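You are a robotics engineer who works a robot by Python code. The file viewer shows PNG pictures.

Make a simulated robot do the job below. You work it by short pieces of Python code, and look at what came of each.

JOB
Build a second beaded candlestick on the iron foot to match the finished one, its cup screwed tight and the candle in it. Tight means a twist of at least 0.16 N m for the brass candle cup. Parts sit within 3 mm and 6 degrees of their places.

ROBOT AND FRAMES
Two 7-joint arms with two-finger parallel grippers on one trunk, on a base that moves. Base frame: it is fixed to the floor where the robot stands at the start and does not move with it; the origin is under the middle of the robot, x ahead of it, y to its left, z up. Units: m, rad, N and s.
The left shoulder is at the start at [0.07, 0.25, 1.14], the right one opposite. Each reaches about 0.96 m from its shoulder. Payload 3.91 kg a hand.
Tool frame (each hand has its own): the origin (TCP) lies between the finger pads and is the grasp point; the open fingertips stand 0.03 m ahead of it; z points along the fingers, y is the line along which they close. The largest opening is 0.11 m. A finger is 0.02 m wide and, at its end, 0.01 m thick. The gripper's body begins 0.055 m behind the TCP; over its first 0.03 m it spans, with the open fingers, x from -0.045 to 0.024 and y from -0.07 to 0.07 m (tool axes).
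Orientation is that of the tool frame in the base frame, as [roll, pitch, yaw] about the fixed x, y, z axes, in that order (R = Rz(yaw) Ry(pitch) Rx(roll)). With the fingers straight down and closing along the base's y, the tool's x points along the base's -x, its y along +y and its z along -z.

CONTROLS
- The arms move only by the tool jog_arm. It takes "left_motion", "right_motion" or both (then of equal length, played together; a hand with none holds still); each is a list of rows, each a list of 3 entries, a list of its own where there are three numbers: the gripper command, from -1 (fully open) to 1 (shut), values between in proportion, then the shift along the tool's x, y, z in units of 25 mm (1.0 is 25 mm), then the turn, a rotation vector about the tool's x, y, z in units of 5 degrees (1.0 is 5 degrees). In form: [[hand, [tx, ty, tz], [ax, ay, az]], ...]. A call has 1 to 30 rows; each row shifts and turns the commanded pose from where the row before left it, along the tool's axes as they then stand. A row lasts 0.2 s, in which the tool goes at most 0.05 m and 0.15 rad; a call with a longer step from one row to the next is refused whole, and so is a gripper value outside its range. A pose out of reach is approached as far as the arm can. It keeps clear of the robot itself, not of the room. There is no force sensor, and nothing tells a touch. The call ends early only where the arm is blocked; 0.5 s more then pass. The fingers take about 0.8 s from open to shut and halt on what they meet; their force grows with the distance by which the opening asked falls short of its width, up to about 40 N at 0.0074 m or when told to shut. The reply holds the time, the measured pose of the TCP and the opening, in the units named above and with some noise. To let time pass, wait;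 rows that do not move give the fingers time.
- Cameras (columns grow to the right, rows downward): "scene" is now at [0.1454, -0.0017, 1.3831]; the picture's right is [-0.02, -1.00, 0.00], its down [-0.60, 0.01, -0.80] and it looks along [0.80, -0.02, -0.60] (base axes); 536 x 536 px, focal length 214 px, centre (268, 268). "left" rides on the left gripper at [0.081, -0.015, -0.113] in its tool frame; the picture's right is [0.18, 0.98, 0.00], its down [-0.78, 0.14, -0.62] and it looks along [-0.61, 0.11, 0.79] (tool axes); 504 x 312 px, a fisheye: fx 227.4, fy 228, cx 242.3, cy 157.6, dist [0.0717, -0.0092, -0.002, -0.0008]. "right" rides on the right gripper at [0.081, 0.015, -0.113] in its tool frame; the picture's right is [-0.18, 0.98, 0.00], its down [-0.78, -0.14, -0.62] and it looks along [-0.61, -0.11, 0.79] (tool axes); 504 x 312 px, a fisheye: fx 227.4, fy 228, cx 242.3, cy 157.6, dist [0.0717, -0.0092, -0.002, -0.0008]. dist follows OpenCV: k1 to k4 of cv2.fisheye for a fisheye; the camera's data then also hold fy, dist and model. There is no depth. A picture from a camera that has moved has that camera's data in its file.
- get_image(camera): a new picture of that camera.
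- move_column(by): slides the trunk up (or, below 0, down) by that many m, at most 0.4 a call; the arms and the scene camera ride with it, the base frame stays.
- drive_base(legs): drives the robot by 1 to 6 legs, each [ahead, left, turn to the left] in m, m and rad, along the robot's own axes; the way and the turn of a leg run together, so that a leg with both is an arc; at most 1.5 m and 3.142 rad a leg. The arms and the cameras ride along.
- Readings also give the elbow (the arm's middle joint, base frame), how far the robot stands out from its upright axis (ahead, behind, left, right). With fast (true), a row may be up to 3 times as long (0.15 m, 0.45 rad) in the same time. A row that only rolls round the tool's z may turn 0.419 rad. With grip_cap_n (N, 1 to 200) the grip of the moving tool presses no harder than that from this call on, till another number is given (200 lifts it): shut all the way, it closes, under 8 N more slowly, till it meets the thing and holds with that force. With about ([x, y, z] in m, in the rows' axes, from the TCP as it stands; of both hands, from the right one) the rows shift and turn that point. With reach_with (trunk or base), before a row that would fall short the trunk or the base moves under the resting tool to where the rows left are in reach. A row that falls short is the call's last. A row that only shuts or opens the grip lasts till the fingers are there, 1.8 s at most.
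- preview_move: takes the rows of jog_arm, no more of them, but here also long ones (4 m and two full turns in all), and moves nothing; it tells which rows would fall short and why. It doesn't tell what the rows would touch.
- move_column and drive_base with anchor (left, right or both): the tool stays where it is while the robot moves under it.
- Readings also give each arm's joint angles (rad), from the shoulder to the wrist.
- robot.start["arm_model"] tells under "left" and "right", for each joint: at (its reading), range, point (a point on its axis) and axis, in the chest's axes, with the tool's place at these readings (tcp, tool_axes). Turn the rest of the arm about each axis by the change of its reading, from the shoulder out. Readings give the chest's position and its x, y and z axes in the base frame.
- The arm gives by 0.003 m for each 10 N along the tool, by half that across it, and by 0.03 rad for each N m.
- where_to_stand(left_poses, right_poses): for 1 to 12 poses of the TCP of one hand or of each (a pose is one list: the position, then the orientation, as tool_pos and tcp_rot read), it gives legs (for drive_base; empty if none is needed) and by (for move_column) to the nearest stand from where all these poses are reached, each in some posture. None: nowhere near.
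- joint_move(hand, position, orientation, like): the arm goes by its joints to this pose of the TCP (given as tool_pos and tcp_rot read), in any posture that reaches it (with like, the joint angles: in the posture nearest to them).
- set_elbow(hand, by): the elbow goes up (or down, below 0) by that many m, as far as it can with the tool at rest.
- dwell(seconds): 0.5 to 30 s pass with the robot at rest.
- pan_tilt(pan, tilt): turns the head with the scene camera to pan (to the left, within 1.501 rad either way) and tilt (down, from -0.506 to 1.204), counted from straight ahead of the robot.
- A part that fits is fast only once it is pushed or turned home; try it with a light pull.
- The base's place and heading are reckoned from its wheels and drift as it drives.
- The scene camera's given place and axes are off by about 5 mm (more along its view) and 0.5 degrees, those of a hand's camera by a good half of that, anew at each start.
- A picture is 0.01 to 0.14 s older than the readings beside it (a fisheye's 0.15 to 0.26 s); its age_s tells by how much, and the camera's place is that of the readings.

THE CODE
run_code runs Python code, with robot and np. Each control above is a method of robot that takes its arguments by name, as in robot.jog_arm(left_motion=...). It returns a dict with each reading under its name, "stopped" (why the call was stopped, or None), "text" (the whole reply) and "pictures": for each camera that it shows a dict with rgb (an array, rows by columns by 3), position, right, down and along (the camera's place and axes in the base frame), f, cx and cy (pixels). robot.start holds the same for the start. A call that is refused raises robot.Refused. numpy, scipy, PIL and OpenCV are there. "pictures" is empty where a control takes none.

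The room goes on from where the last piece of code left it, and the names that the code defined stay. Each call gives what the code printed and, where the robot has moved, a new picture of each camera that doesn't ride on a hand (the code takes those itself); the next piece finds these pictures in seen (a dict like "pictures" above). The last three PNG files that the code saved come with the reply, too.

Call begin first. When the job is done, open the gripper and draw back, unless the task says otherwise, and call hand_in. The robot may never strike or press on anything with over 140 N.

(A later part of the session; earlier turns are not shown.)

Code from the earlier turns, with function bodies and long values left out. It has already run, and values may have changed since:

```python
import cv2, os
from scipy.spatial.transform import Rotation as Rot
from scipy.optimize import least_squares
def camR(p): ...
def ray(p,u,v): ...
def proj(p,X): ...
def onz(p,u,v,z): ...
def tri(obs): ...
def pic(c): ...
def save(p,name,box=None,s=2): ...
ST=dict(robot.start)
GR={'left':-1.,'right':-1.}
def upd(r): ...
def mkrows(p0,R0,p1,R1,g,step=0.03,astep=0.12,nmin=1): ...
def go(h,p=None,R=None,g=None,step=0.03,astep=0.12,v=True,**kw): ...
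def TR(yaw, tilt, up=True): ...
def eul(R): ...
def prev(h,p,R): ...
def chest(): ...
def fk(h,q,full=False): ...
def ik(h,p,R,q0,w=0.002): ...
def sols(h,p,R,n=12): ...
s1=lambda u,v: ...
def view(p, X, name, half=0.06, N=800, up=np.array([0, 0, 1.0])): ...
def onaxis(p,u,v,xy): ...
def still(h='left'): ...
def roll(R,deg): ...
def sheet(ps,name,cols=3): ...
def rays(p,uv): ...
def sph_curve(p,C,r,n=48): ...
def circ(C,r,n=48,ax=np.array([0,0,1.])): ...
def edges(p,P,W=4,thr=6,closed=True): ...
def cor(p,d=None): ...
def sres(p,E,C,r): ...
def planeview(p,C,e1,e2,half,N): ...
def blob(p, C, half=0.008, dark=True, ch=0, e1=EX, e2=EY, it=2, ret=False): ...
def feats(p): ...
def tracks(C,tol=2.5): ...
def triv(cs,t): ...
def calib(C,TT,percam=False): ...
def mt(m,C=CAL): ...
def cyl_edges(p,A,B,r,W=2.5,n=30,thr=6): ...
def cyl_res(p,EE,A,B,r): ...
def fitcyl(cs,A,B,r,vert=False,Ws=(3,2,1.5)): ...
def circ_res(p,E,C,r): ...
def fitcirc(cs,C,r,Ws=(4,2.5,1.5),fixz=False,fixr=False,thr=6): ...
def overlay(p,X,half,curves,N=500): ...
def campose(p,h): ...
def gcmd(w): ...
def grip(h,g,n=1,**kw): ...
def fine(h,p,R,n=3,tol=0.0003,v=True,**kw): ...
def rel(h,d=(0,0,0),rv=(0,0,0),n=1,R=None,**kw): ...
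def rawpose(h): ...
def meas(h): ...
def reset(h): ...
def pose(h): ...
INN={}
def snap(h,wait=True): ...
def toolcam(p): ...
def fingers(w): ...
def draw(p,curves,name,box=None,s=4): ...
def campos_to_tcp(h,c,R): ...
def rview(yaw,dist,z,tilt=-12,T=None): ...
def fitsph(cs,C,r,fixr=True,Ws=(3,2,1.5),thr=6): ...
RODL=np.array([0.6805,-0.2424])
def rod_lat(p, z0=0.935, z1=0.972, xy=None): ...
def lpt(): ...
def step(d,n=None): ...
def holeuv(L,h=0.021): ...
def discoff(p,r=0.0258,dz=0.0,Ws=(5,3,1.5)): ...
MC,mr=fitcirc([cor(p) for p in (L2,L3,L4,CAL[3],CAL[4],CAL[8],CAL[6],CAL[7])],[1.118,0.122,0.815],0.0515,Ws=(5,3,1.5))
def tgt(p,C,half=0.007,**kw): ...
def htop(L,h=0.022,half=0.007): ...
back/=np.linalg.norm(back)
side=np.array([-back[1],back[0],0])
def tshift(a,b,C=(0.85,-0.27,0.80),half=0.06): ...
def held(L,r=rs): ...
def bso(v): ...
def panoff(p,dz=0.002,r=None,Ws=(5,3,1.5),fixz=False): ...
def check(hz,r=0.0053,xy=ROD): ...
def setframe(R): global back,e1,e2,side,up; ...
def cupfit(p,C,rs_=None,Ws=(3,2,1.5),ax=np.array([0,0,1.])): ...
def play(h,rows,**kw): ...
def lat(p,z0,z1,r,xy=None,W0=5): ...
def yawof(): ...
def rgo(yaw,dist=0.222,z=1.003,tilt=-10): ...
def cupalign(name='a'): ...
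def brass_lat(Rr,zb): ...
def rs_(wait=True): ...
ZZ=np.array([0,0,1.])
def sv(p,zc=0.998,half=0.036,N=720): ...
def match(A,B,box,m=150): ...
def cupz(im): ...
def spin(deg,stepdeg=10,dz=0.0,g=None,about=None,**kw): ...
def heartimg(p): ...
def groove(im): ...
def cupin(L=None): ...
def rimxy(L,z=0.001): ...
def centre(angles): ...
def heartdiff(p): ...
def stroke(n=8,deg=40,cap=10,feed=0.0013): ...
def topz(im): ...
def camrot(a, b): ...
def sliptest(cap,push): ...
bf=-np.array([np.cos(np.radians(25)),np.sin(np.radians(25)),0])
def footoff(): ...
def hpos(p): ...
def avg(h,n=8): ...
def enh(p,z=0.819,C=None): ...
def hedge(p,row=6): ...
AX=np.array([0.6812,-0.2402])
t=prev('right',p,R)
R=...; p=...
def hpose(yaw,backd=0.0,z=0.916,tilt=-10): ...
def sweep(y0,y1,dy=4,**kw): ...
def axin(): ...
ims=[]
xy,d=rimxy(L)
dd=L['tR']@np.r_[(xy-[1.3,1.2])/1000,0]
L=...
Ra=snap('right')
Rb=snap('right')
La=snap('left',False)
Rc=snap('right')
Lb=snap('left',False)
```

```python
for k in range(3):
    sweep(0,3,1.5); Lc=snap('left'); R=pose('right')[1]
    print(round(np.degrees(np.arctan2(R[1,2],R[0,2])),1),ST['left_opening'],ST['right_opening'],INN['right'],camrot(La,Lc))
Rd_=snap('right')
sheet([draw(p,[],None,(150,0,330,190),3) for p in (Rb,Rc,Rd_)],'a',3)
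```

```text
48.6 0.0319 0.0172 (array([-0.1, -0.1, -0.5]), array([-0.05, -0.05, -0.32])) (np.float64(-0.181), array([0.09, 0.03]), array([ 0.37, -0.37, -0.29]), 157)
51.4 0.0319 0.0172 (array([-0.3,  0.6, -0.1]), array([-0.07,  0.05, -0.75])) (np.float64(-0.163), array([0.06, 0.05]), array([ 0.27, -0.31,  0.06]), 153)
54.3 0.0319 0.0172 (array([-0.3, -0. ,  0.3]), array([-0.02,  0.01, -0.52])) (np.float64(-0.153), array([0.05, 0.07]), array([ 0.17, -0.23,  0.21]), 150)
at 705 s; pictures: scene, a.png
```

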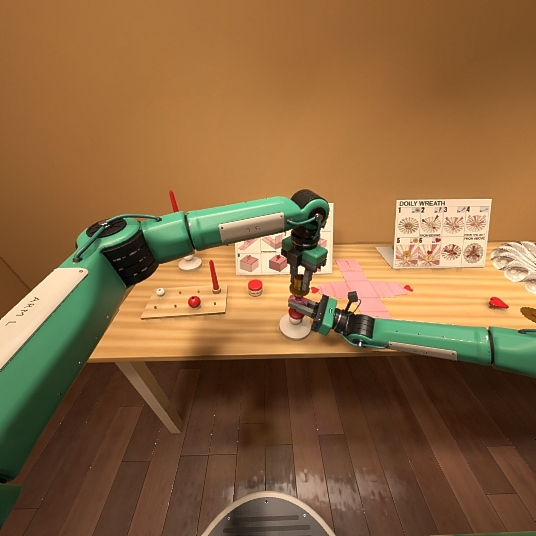

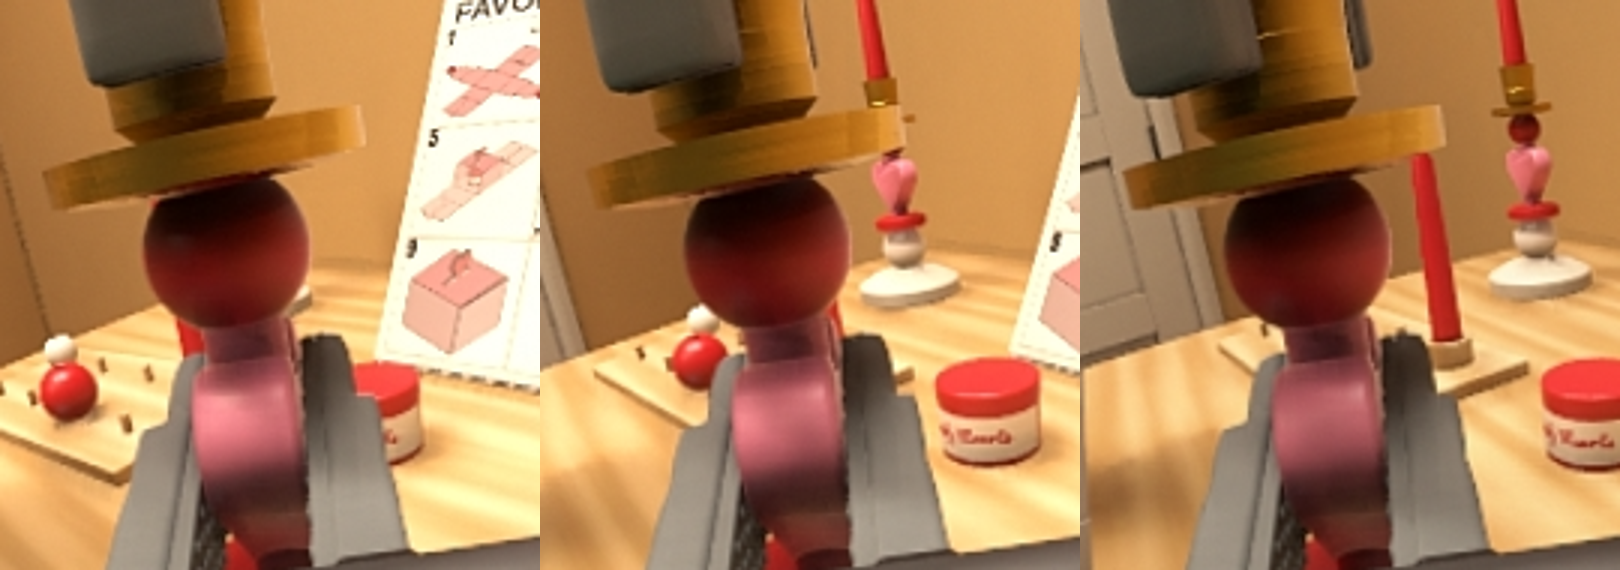

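```python
for k in range(3):
    sweep(0,5.9,1.5); Lc=snap('left'); R=pose('right')[1]
    print(round(np.degrees(np.arctan2(R[1,2],R[0,2])),1),ST['left_opening'],ST['right_opening'],INN['right'],camrot(La,Lc))
grip('right',gcmd(0.05)); Re=snap('right')
grip('left',gcmd(0.05))
R=pose('right')[1]; go('right',pose('right')[0]-R[:,2]*0.075,step=0.012)
Rg_=snap('right'); print(np.degrees(np.arctan2(*(AX-Rg_['position'][:2])[::-1])))
sheet([view(Re,[*AX,0.93],None,0.05,700),view(Rg_,[*AX,0.93],None,0.05,700)],'a',2)
```

```text
60.1 0.0318 0.0172 (array([ 0.7, -0.3,  0.2]), array([ 0.08, -0.02, -0.51])) (np.float64(-0.104), array([0.03, 0.07]), array([ 0.27, -0.16,  0.61]), 148)
65.9 0.0323 0.0172 (array([ 0.8, -0.3,  0.5]), array([ 0.01,  0.02, -0.24])) (np.float64(-0.059), array([0.02, 0.13]), array([ 0.35, -0.23,  0.82]), 135)
71.8 0.0323 0.0172 (array([-0.5, -0.2, -0.6]), array([ 0.  , -0.03, -0.11])) (np.float64(0.004), array([0.05, 0.1 ]), array([0.47, 0.01, 0.8 ]), 118)
right opening 0.0504
left opening 0.05
right at [ 0.6565 -0.3186  0.9034] err mm [-0.1 -0.6  0.8] deg [0.1 0.  0.5] open 0.0504
77.07347562607903
at 714 s; pictures: scene, a.png
```

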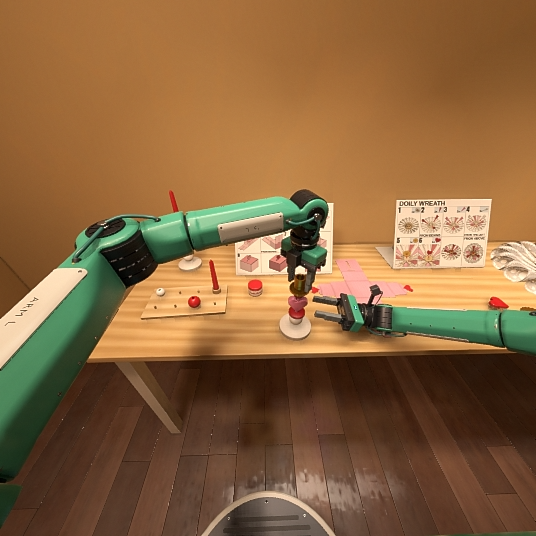

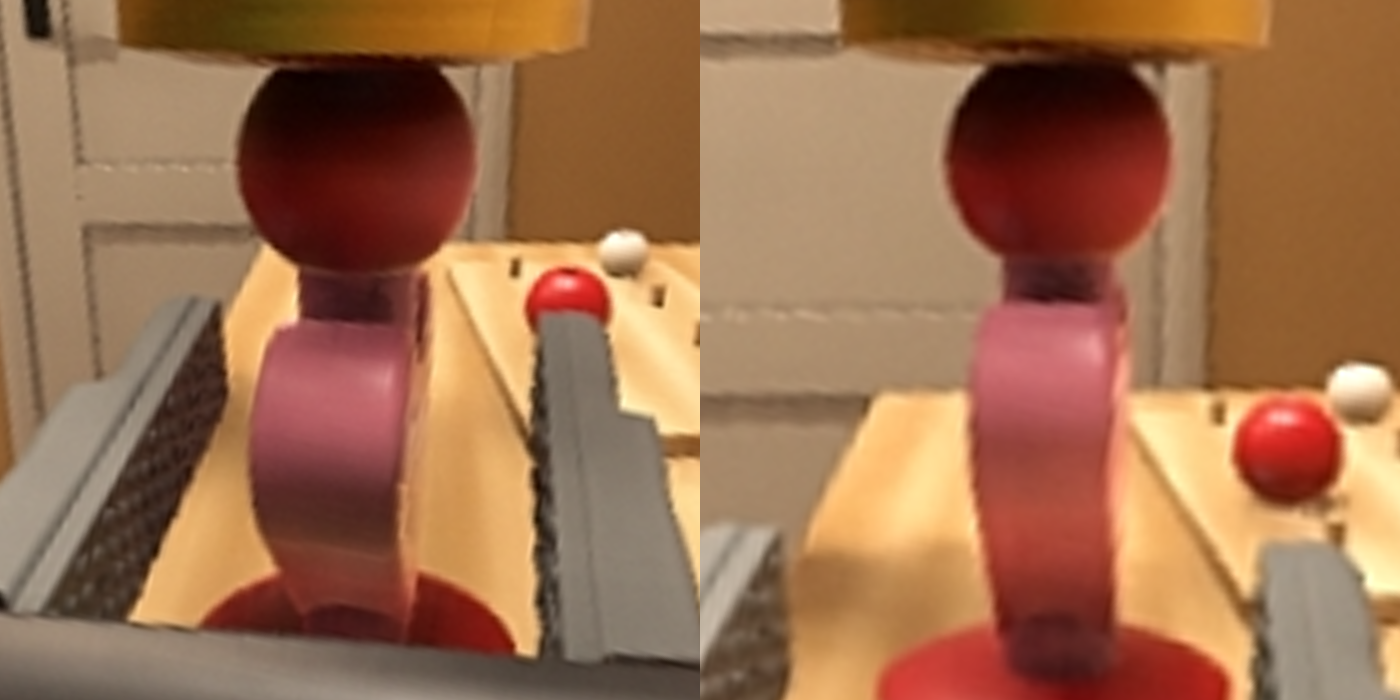

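```python
go('right',*hpose(71),step=0.012)
Rr,d=axin(); print(d)
R=pose('right')[1]; f=R[:,2]*[1,1,0]; f/=np.linalg.norm(f)
rel('right',(d[0]*f+d[1]*R[:,1])/1000); Rr,d=axin(); print(d)
grip('right',1,grip_cap_n=30)
spin(-(70-yawof()),20); print(round(yawof()))
L=snap('left'); xy,d=rimxy(L); print(xy,d)
dd=L['tR']@np.r_[(xy-[1.1,1.1])/1000,0]; dd[2]=0
if np.linalg.norm(dd)>0.0008: step(dd,1); L=snap('left'); print(rimxy(L))
grip('left',1,grip_cap_n=18)
log=[]
for k in range(24):
    spin(5,2.5); log.append(ST['left_opening']*1000)
print(np.round(log,1),ST['right_opening'])
```

```text
right at [ 0.6784 -0.2468  0.9134] err mm [ 0.5  0.6 -1.2] deg [0.  0.1 0.3] open 0.0504
[ -2.7   0.5 957. ]
[ -1.6   0.4 957.3]
right opening 0.0173
70
[0.495  0.1806] 30.43992354097516
(array([0.3707, 0.5974]), np.float64(30.645399955380913))
left opening 0.031
[30.9 31.3 32.2 32.2 32.2 32.1 31.7 31.1 31.1 31.7 31.9 32.5 32.5 32.3
 31.4 31.2 31.6 32.2 32.3 32.4 32.  31.4 31.1 30.9] 0.0173
at 741 s; pictures: scene
```

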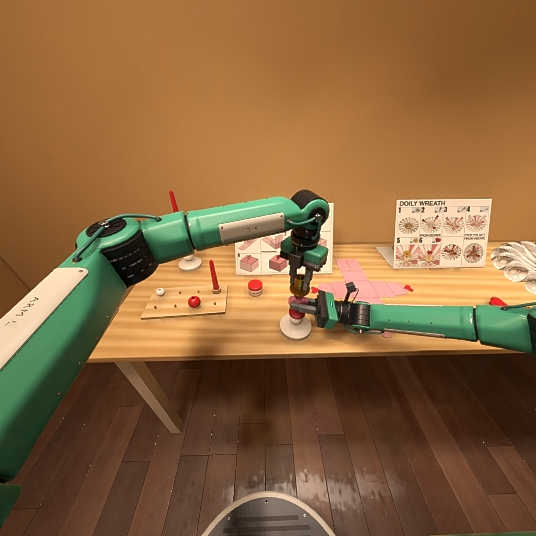

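```python
grip('left',gcmd(0.052)); grip('right',gcmd(0.05))
R=pose('right')[1]; go('right',pose('right')[0]-R[:,2]*0.08,step=0.012)
step([0,0,0.06],4)
spin(yawof()+80,15); print(round(yawof()))
Rk=TR(-70,30); setframe(Rk); GP=np.array([0.0,0.0013,0.012]); HB=GP.copy(); CK=np.array([0.9057,0.0035,0.88])
p1=np.array([0.76,-0.02,1.09]); print(prev('left',p1,TR(-75,60)))
go('left',p1,TR(-75,60))
p2=CK+0.06*back+[0,0,0.14]-Rk@GP; t=prev('left',p2,Rk); print(t)
if 'every row' in t: go('left',p2,Rk)
print(ST['left_joint angles'],ik('left',CK-Rk@GP,Rk,ST['left_joint angles']),ik('left',np.r_[RODL,1.07]-Rk@GP,Rk,ST['left_joint angles']))
L=snap('left'); save(L,'a'); Rr=snap('right',False); view(Rr,[*AX,0.95],'b',0.08,800);
```

```text
left opening 0.0519
right opening 0.0505
right at [ 0.6535 -0.3235  0.9001] err mm [0.2 0.3 0.4] deg [-0.  -0.1 -0. ] open 0.0505
-80
every row is in reach
left at [ 0.7608 -0.0211  1.0877] err mm [ 0.8 -1.1 -2.3] deg [0.  0.  0.1] open 0.0519
every row is in reach
left at [0.8836 0.0707 1.0266] err mm [0.8 0.6 0.6] deg [-0.   0.   0.1] open 0.0519
[1.204, 0.883, -1.058, 1.499, -1.251, 0.864, -0.658] (array([ 1.0403,  0.6978, -1.0937,  1.3023, -1.2757,  0.7198, -0.8506]), np.float64(1.1692678901722392e-05)) (array([ 1.1998,  0.3484, -1.0555,  1.8874, -2.1787,  1.0399,  0.3813]), np.float64(6.52451326812708e-05))
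at 752 s; pictures: scene, a.png, b.png
```

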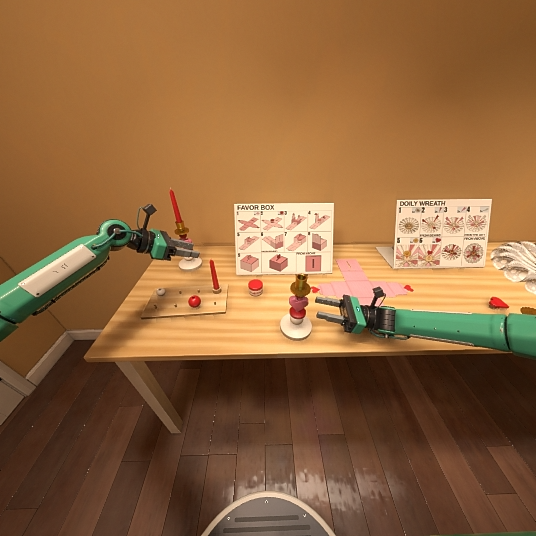

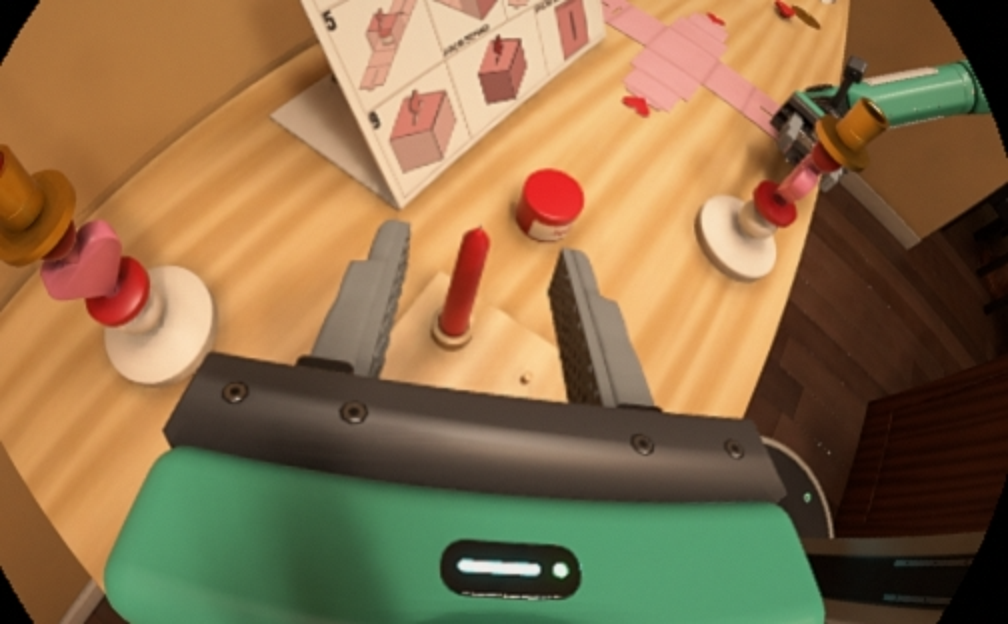

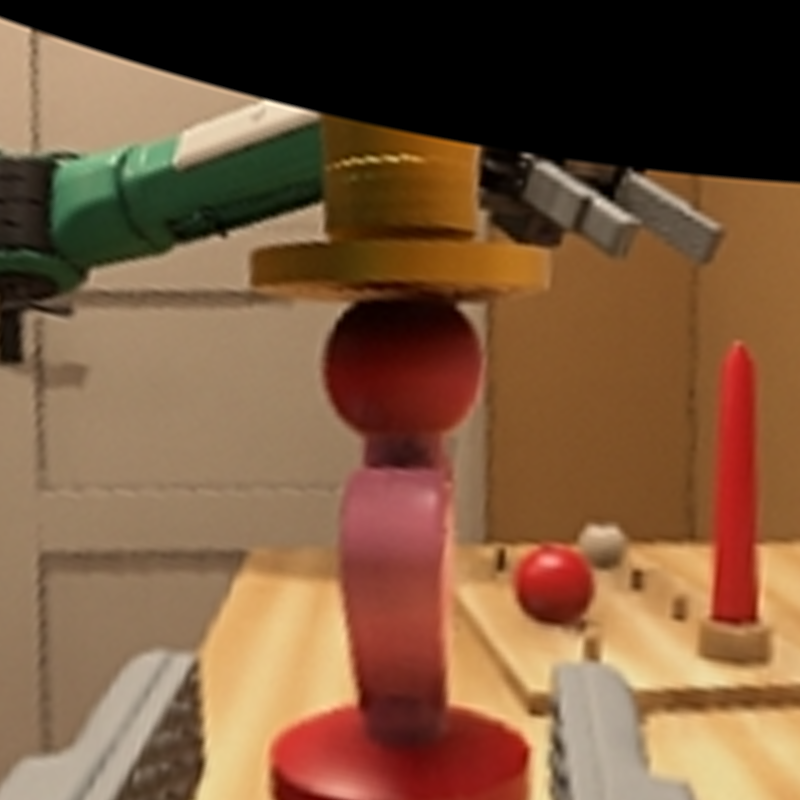

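```python
VS=[L]
for d in [0.05*back+0.03*side+[0,0,0.05],0.05*back-0.025*side+[0,0,0.03],0.035*back+[0,0,0.002]]:
    go('left',CK+d-Rk@GP,Rk,v=False,step=0.02); VS.append(snap('left'))
def fitcone(cs,A,B,ra,rb,Ws=(5,2.5,1.5)):
    x=np.array([A[0],A[1],B[0],B[1],ra,rb]); za,zb=A[2],B[2]
    def pts(c,x,n=24):
        A=np.array([x[0],x[1],za]);B=np.array([x[2],x[3],zb]); ax=(B-A)/np.linalg.norm(B-A); s=np.cross(ax,A-c['position']); s/=np.linalg.norm(s); t=np.linspace(0,1,n)[:,None]
        return [A+t*(B-A)+sg*(x[4]+t*(x[5]-x[4]))*s for sg in(1,-1)]
    for W in Ws:
        EE=[[edges(c,P,W,closed=False) for P in pts(c,x)] for c in cs]
        def f(x):
            out=[]
            for c,E2 in zip(cs,EE):
                for P,E in zip(pts(c,x,2),E2):
                    if len(E)==0: continue
                    n=np.cross(P[0]-c['position'],P[1]-c['position']); n/=np.linalg.norm(n); out.append(rays(c,E)@camR(c).T@n*228)
            return np.concatenate(out)
        x=least_squares(f,x,loss='cauchy',f_scale=0.3,x_scale=0.001).x
    print(x[:2],x[2:4],x[4:]*2000); return x,pts
x,pts=fitcone(VS[1:],[0.9057,0.0035,0.835],[0.9057,0.0035,0.935],0.0105,0.0075)
sheet([draw(c,pts(c,x),None,(150,0,350,200),3) for c in VS[1:]],'a',3)
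```

```text
[0.9051 0.004 ] [0.9049 0.0041] [21.2254 15.6362]
at 758 s; pictures: scene, a.png
```

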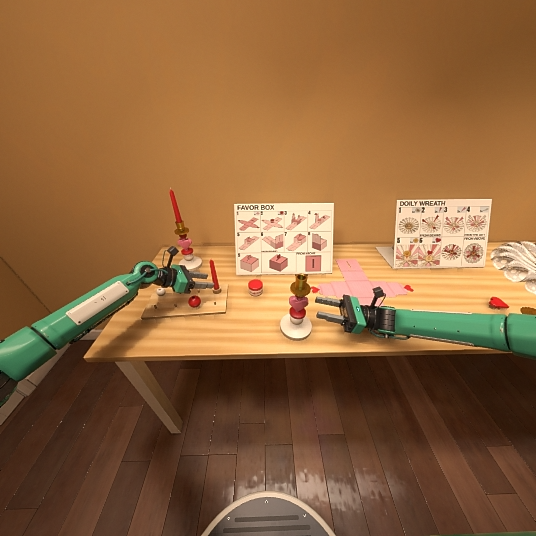

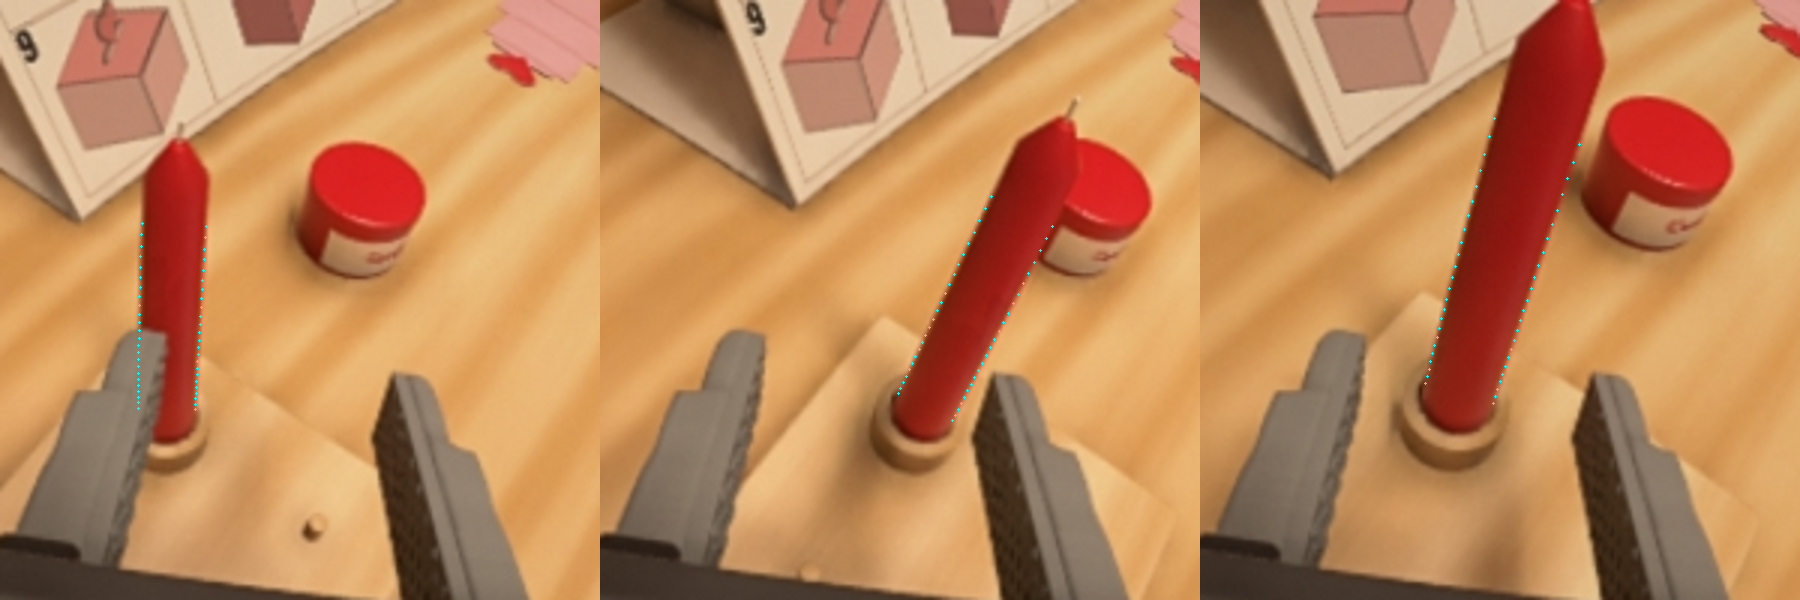

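```python
CK=np.array([0.905,0.004,0.88])
go('left',CK-Rk@GP,Rk,step=0.008,g=gcmd(0.04))
def candoff():
    L=snap('left'); c=lpt()
    xy=c[:2].copy(); a=xy-L['position'][:2]; a/=np.linalg.norm(a); lt=np.array([-a[1],a[0]])
    l,dia=lat(L,c[2]+0.025,c[2]+0.045,0.008,xy=c[:2],W0=8); return L,l,lt,dia
L,l,lt,dia=candoff(); print(l,lt,dia)
if abs(l)>0.5:
    step(side*l/1000/(lt@side[:2]),1); L,l,lt,dia=candoff(); print(l,dia)
grip('left',1,grip_cap_n=15); Lb,l,lt,dia=candoff(); print(l,dia)
for dz in (0.005,0.01,0.015):
    step([0,0,dz]); Lc,l,lt,dia=candoff(); print(l,dia,INN['left'],ST['left_opening'])
sheet([draw(p,[],None,(150,0,350,200),3) for p in (L,Lb,Lc)],'a',3)
```

```text
left at [0.9024 0.0145 0.8855] err mm [-0.3  0.3 -0.5] deg [-0.1 -0.1 -0. ] open 0.0399
-0.19 [0.9902 0.1394] 16.73
left opening 0.0189
-0.0 16.7
-0.04 16.72 (array([-1.3,  0.6,  0.2]), array([ 0.12, -0.15, -0.09])) 0.0189
0.0 16.64 (array([ 0.1, -0.3,  0.2]), array([0.09, 0.01, 0.08])) 0.0189
-0.08 16.67 (array([ 0.5, -0.7,  0.7]), array([ 0.05, -0.24,  0.1 ])) 0.0189
at 767 s; pictures: scene, a.png
```

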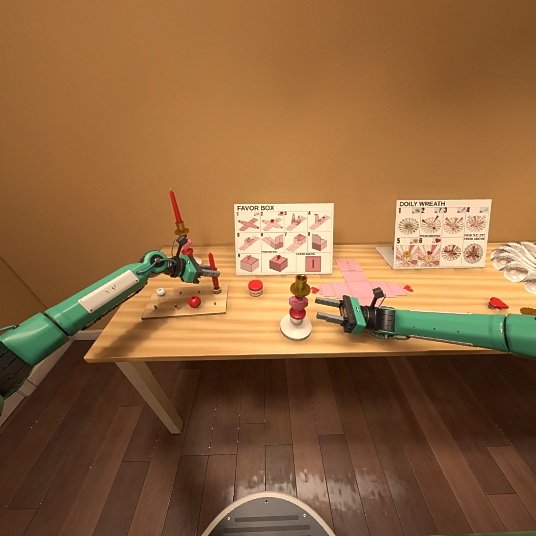

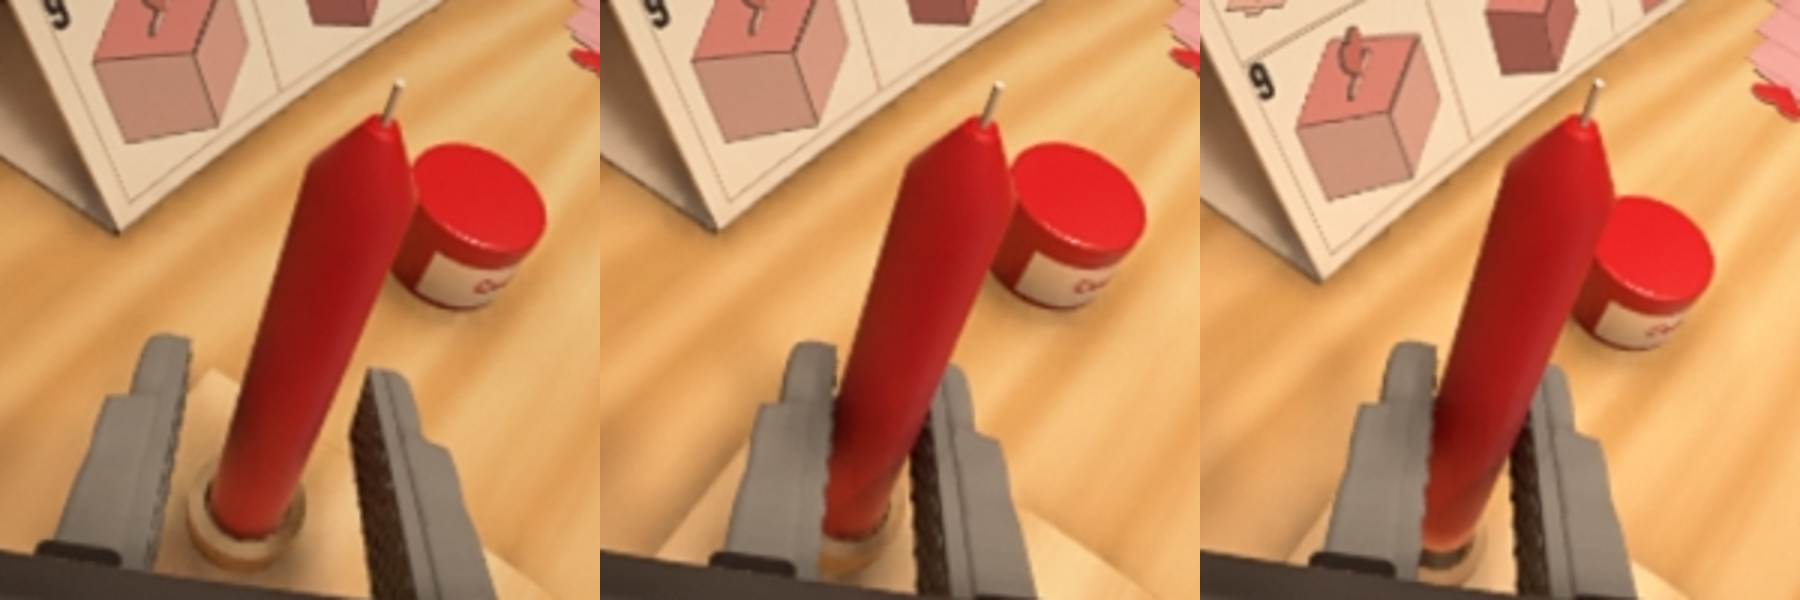

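```python
go('left',pose('left')[0]+[0,0,0.215],step=0.025)
p,R=pose('right'); go('right',p+[0,0,0.04],g=0.9,v=False)
Rk2=TR(-80,30); setframe(Rk2); CUP=RODL+[-0.0015,0.0]
t=prev('left',np.r_[CUP,1.125]-Rk2@GP,Rk2); print(t)
go('left',np.r_[CUP,1.125]-Rk2@GP,Rk2,step=0.025)
ROD=np.array([0.6812,-0.2402])
rgo(92,0.222,1.025,-18)
go('left',np.r_[CUP,1.097]-Rk2@GP,Rk2,step=0.01)
Rr=snap('right'); V=overlay(Rr,[*ROD,1.03],0.05,[np.linspace([*ROD,0.98],[*ROD,1.08],30)],800); save(V,'a',None,1); save(Rr,'b')
```

```text
left at [0.9018 0.0133 1.1302] err mm [-0.4 -0.9 -0.8] deg [0.1 0.2 0.1] open 0.0189
every row is in reach
left at [ 0.6765 -0.231   1.133 ] err mm [-2.   0.9  2. ] deg [ 0.  -0.  -0.1] open 0.0189
left at [ 0.6797 -0.2317  1.1024] err mm [ 1.2  0.2 -0.6] deg [-0.  -0.1 -0. ] open 0.0189
at 778 s; pictures: scene, a.png, b.png
```

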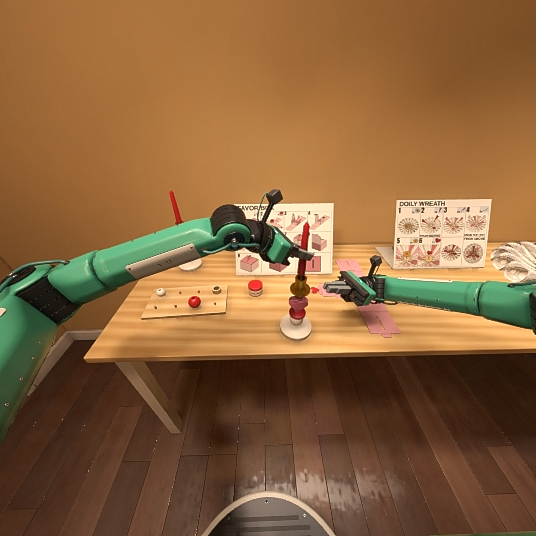

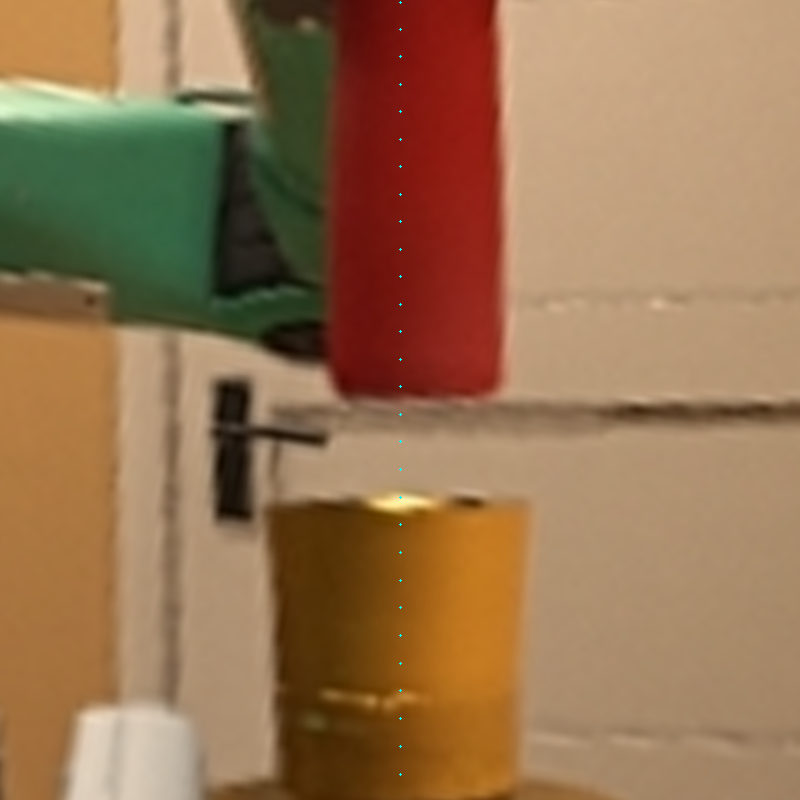

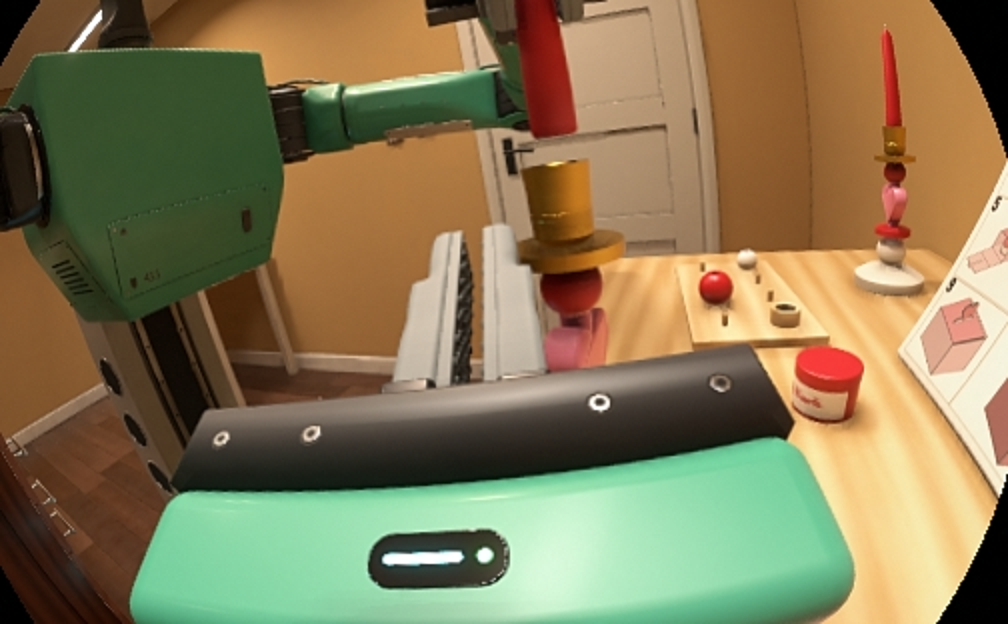

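```python
step([-0.0021,0,-0.009],4)
def candalign():
    Rr=snap('right'); zb=lpt()[2]-0.067
    a=lat(Rr,zb+0.003,zb+0.012,0.011); a2=lat(Rr,zb+0.035,zb+0.045,0.010); b=lat(Rr,1.008,1.0155,0.016,W0=3)
    v=ROD-Rr['position'][:2]; v/=np.linalg.norm(v); lt=np.array([-v[1],v[0]])
    print('candle',a,a2,'cup',b,'diff',round(a[0]-b[0],2),lt)
    return overlay(Rr,[*ROD,1.025],0.035,[np.linspace([*(ROD+lt*b[0]/1000),0.97],[*(ROD+lt*b[0]/1000),1.07],40)],600),a[0]-b[0],lt
Vb,db,lb=candalign()
rgo(15,0.222,1.025,-18); Va,da,la=candalign()
sheet([Va,Vb],'a',2)
dd=np.linalg.solve(np.array([la,lb]),-np.array([da,db])); print(dd)
```

```text
candle (-0.0, 21.33) (-0.07, 20.77) cup (0.35, 32.37) diff -0.35 [-0.9992 -0.0406]
candle (-1.4, 21.55) (-1.51, 20.79) cup (0.35, 31.3) diff -1.75 [-0.2697  0.9629]
[-0.4193  1.6999]
at 785 s; pictures: scene, a.png
```

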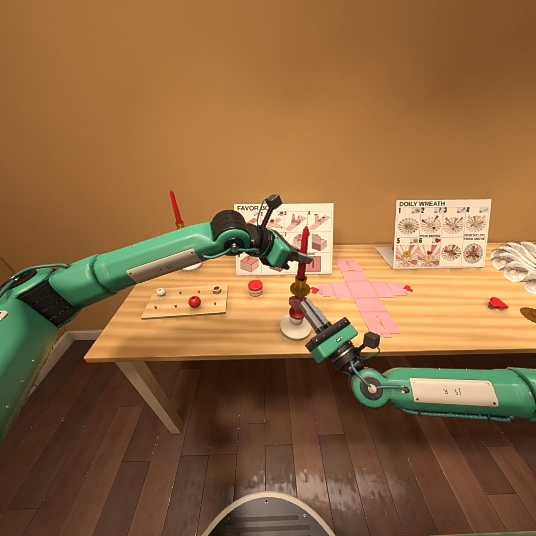

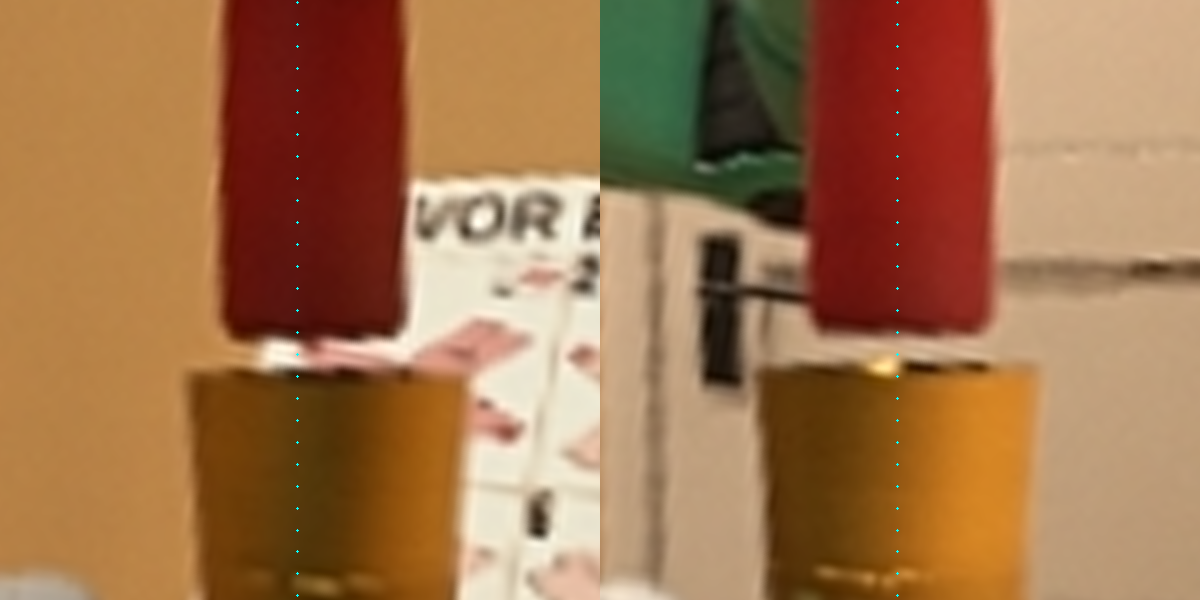

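```python
step([-0.0003,-0.0017,-0.001],2)
ROD=ROD+np.array([0.0,-0.003])
Va,da,la=candalign()
rgo(92,0.222,1.025,-18); Vb,db,lb=candalign()
sheet([Va,Vb],'a',2)
dd=np.linalg.solve(np.array([la,lb]),-np.array([da,db])); print(dd)
```

```text
candle (-0.59, 21.56) (-0.68, 20.66) cup (-0.14, 31.88) diff -0.45 [-0.257   0.9664]
candle (-0.09, 21.23) (-0.21, 20.45) cup (0.4, 31.67) diff -0.49 [-0.999  -0.0446]
[-0.5053  0.3313]
at 791 s; pictures: scene, a.png
```

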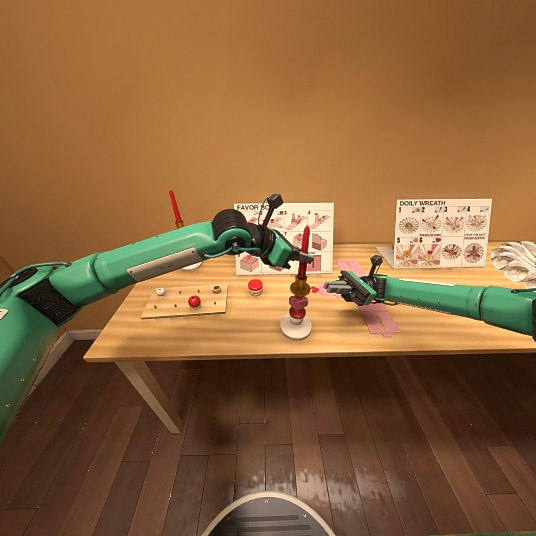

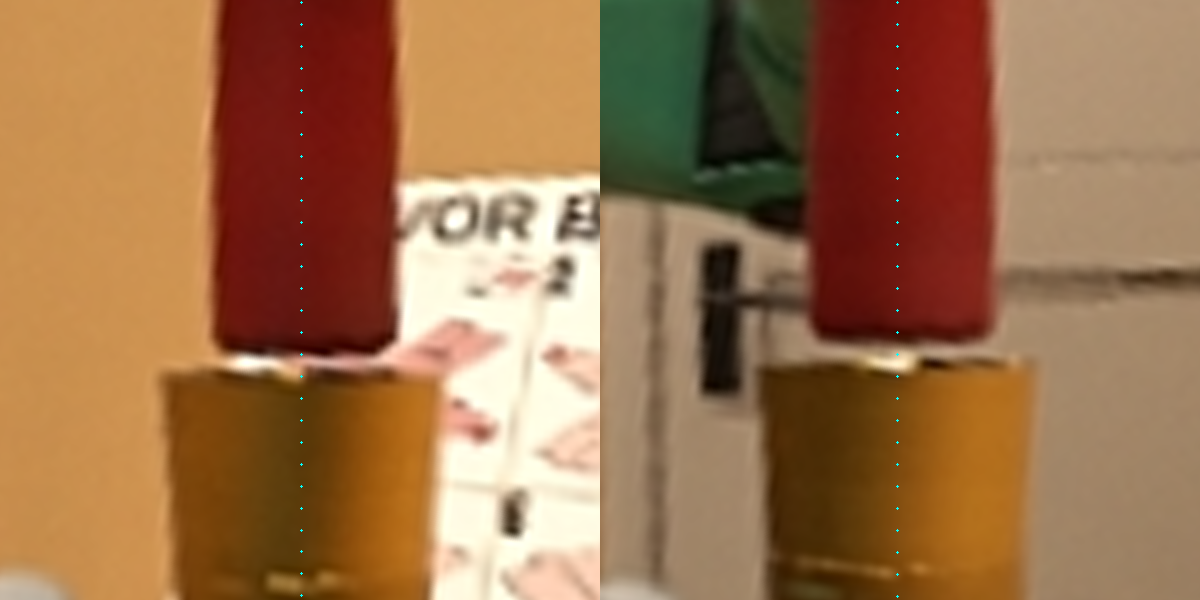

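```python
step([-0.0005,0.0003,0],1)
RS=snap('right'); v=ROD-RS['position'][:2]; v/=np.linalg.norm(v); LT=np.array([-v[1],v[0],0])
def big(p): return planeview(p,[*ROD,1.05],-LT,-ZZ,0.06,1200)[0]
def mt2(A,B,box,m=350):
    x0,y0,x1,y1=box; T_=A[y0:y1,x0:x1]; X0,Y0=max(0,x0-30),max(0,y0-30); S=B[Y0:y1+m,X0:x1+30]
    r=cv2.matchTemplate(S,T_,cv2.TM_CCOEFF_NORMED); _,mx,_,(u,v)=cv2.minMaxLoc(r)
    return round((u+X0-x0)*0.1,1),round((v+Y0-y0)*0.1,1),round(mx,2)
K0=big(rs_(False)); L0=snap('left',False); tot=0
def tipuv(L):
    r=cv2.matchTemplate(cv2.resize(L['rgb'][10:90,245:320],None,fx=4,fy=4),cv2.resize(L0['rgb'][36:70,262:292],None,fx=4,fy=4),cv2.TM_CCOEFF_NORMED); _,mx,_,(u,v)=cv2.minMaxLoc(r); return u/4-17,v/4-26,round(mx,2)
for dz in (0.005,0.005,0.006):
    step([0,0,-dz],3); tot+=dz; K=big(rs_()); L=snap('left',False)
    f=mt2(K0,K,(400,200,800,400)); print(round(tot*1000,1),'fingers',f,'cup',mt2(K0,K,(400,960,800,1100),30),'tip in hand',tipuv(L),INN['left'],ST['left_opening'])
    if INN['left'][0][2]>2.2: break
sheet([{'rgb':cv2.resize(i,(800,800))} for i in (K0,K)],'a',2)
```

```text
5.0 fingers (0.1, 4.6, 0.98) cup (0.0, 0.0, 1.0) tip in hand (0.25, -0.25, 0.99) (array([-0.1, -0.4,  0.7]), array([-0.08, -0.03,  0.04])) 0.0189
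10.0 fingers (0.5, 9.5, 0.96) cup (-0.1, 0.2, 1.0) tip in hand (0.5, -1.25, 0.96) (array([ 0.1,  0.1, -0.1]), array([0.01, 0.05, 0.03])) 0.0189
16.0 fingers (-0.1, 16.7, 0.97) cup (-0.2, 0.3, 1.0) tip in hand (0.75, -2.75, 0.92) (array([0.6, 0.1, 0.2]), array([-0.1 ,  0.06,  0.06])) 0.0189
at 797 s; pictures: scene, a.png
```

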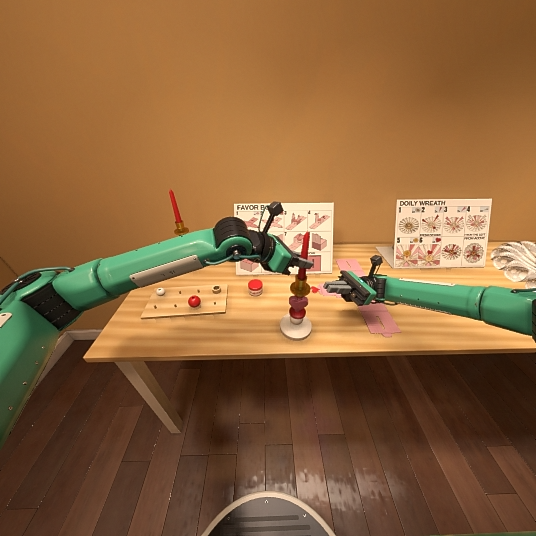

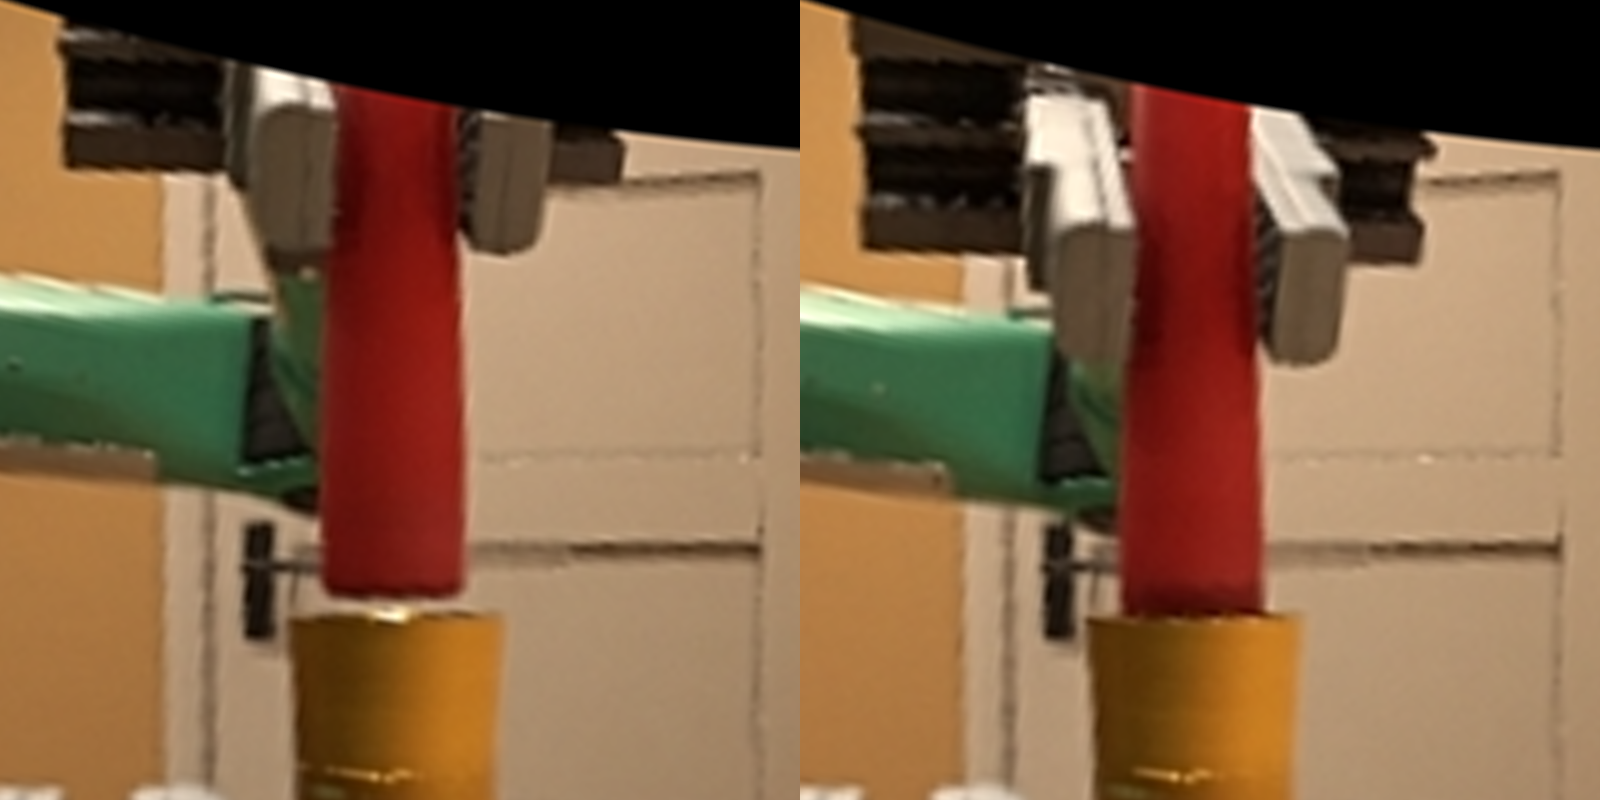

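```python
step(0.0007*back,1)
for dz in (0.005,0.003,0.002,0.002,0.002,0.002):
    step([0,0,-dz],2); tot+=dz; K=big(rs_()); L=snap('left',False)
    f=mt2(K0,K,(400,200,800,400)); print(round(tot*1000,1),'fingers',f,'cup',mt2(K0,K,(400,960,800,1100),30),'tip in hand',tipuv(L),INN['left'],ST['left_opening'])
    if tot*1000-f[1]/1.05>3.8: break
sheet([{'rgb':cv2.resize(K,(800,800))},draw(L,[],None,(150,0,350,200),4)],'a',2)
```

```text
21.0 fingers (-0.1, 21.3, 0.98) cup (-0.1, 0.2, 1.0) tip in hand (1.0, -3.0, 0.87) (array([-0.1,  0.2, -0.1]), array([-0.26,  0.07, -0.01])) 0.0189
24.0 fingers (-0.1, 23.8, 0.97) cup (-0.2, 0.3, 1.0) tip in hand (0.75, -1.75, 0.83) (array([-0.9, -0.4, -0.3]), array([-0.16,  0.06, -0.  ])) 0.0189
26.0 fingers (-0.2, 25.3, 0.97) cup (-0.1, 0.3, 1.0) tip in hand (1.0, -1.0, 0.83) (array([-0.2,  0.9,  1.5]), array([-0.09, -0.11, -0.  ])) 0.0189
28.0 fingers (0.1, 25.4, 0.97) cup (0.0, 0.0, 1.0) tip in hand (1.0, -0.75, 0.83) (array([-0.1,  1.1,  2.1]), array([-0.16, -0.01,  0.05])) 0.0189
at 802 s; pictures: scene, a.png
```

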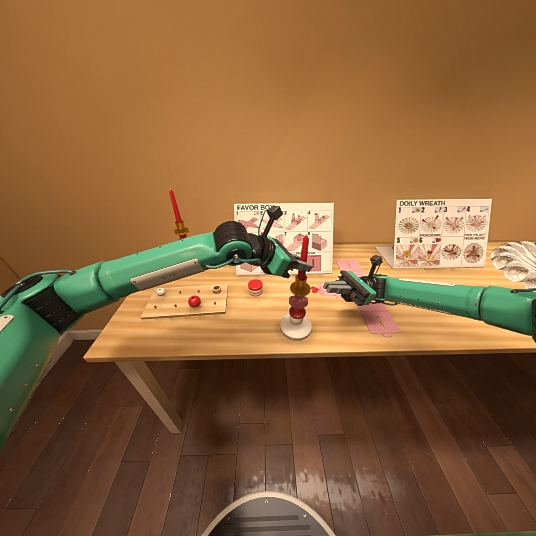

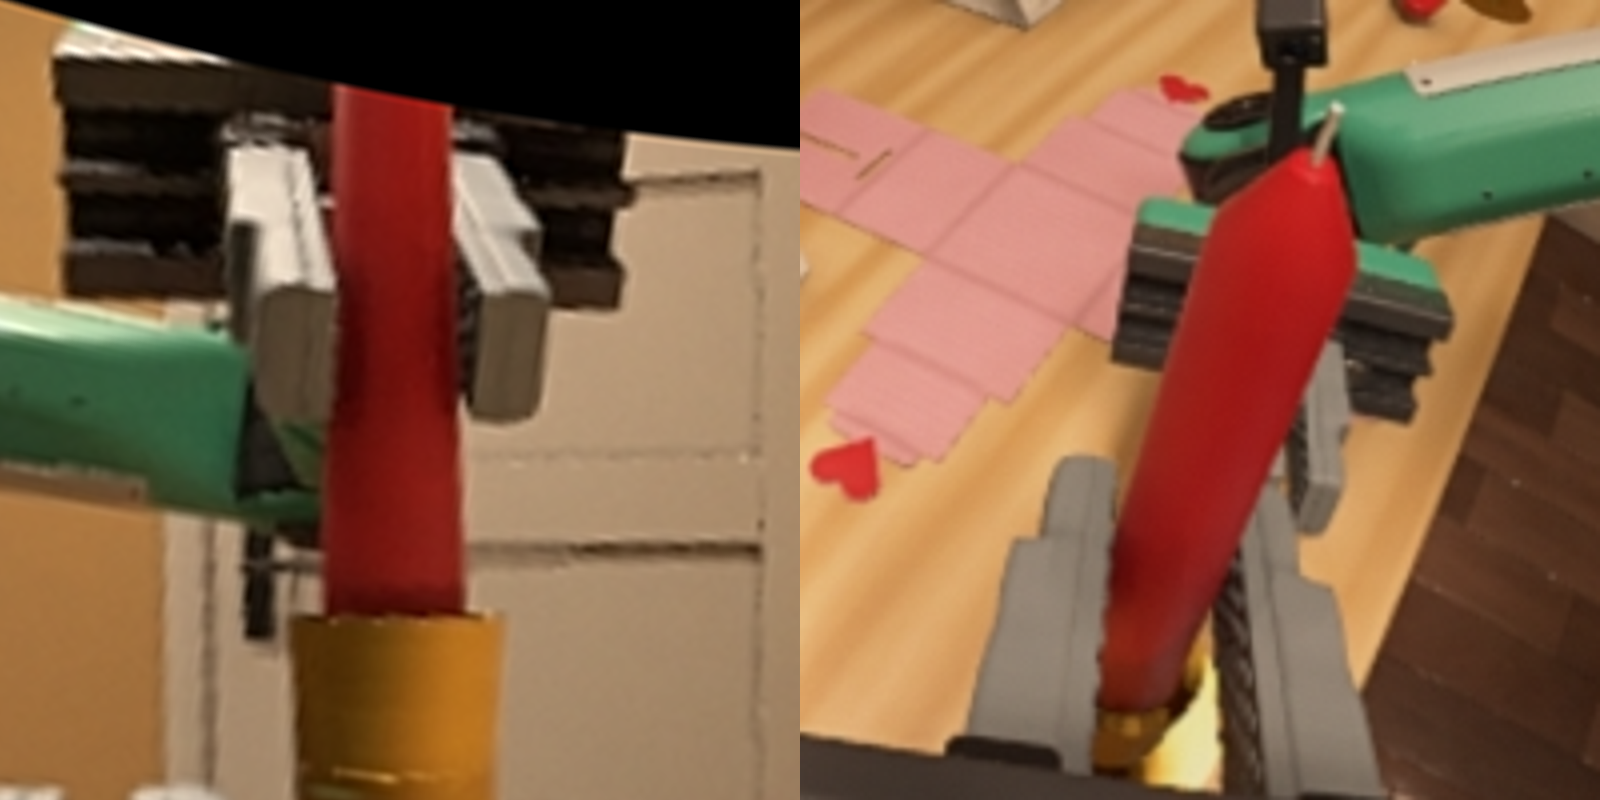

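```python
step([0,0,0.003],2)
grip('left',gcmd(0.05))
go('left',pose('left')[0]+0.08*back+[0,0,0.01],step=0.012)
go('left',pose('left')[0]+0.10*back+[-0.06,0,0.05])
# right camera: a view of the whole new candlestick
p,R=rview(75,0.36,1.03,-30); t=prev('right',p,R); print(t)
if 'every row' in t: go('right',p,R,step=0.02)
RF1=snap('right'); save(RF1,'a')
sheet([{'rgb':planeview(RF1,[*c,1.0],np.r_[np.array([(c-RF1['position'][:2])[1],-(c-RF1['position'][:2])[0]])/np.linalg.norm(c-RF1['position'][:2]),0],-ZZ,0.2,1000)[0][:,300:700]} for c in (ROD,MC[:2])],'b',2)
```

```text
left opening 0.05
left at [ 0.663  -0.1528  1.0801] err mm [0.1 0.1 0.7] deg [ 0. -0.  0.] open 0.05
left at [ 0.5857 -0.0539  1.1294] err mm [ 0.1  0.5 -0.7] deg [ 0. -0.  0.] open 0.05
every row is in reach
right at [ 0.5958 -0.4532  1.0158] err mm [ 0.7  0.3 -0.5] deg [-0.1 -0.1 -0.1] open 0.0055
at 809 s; pictures: scene, a.png, b.png
```

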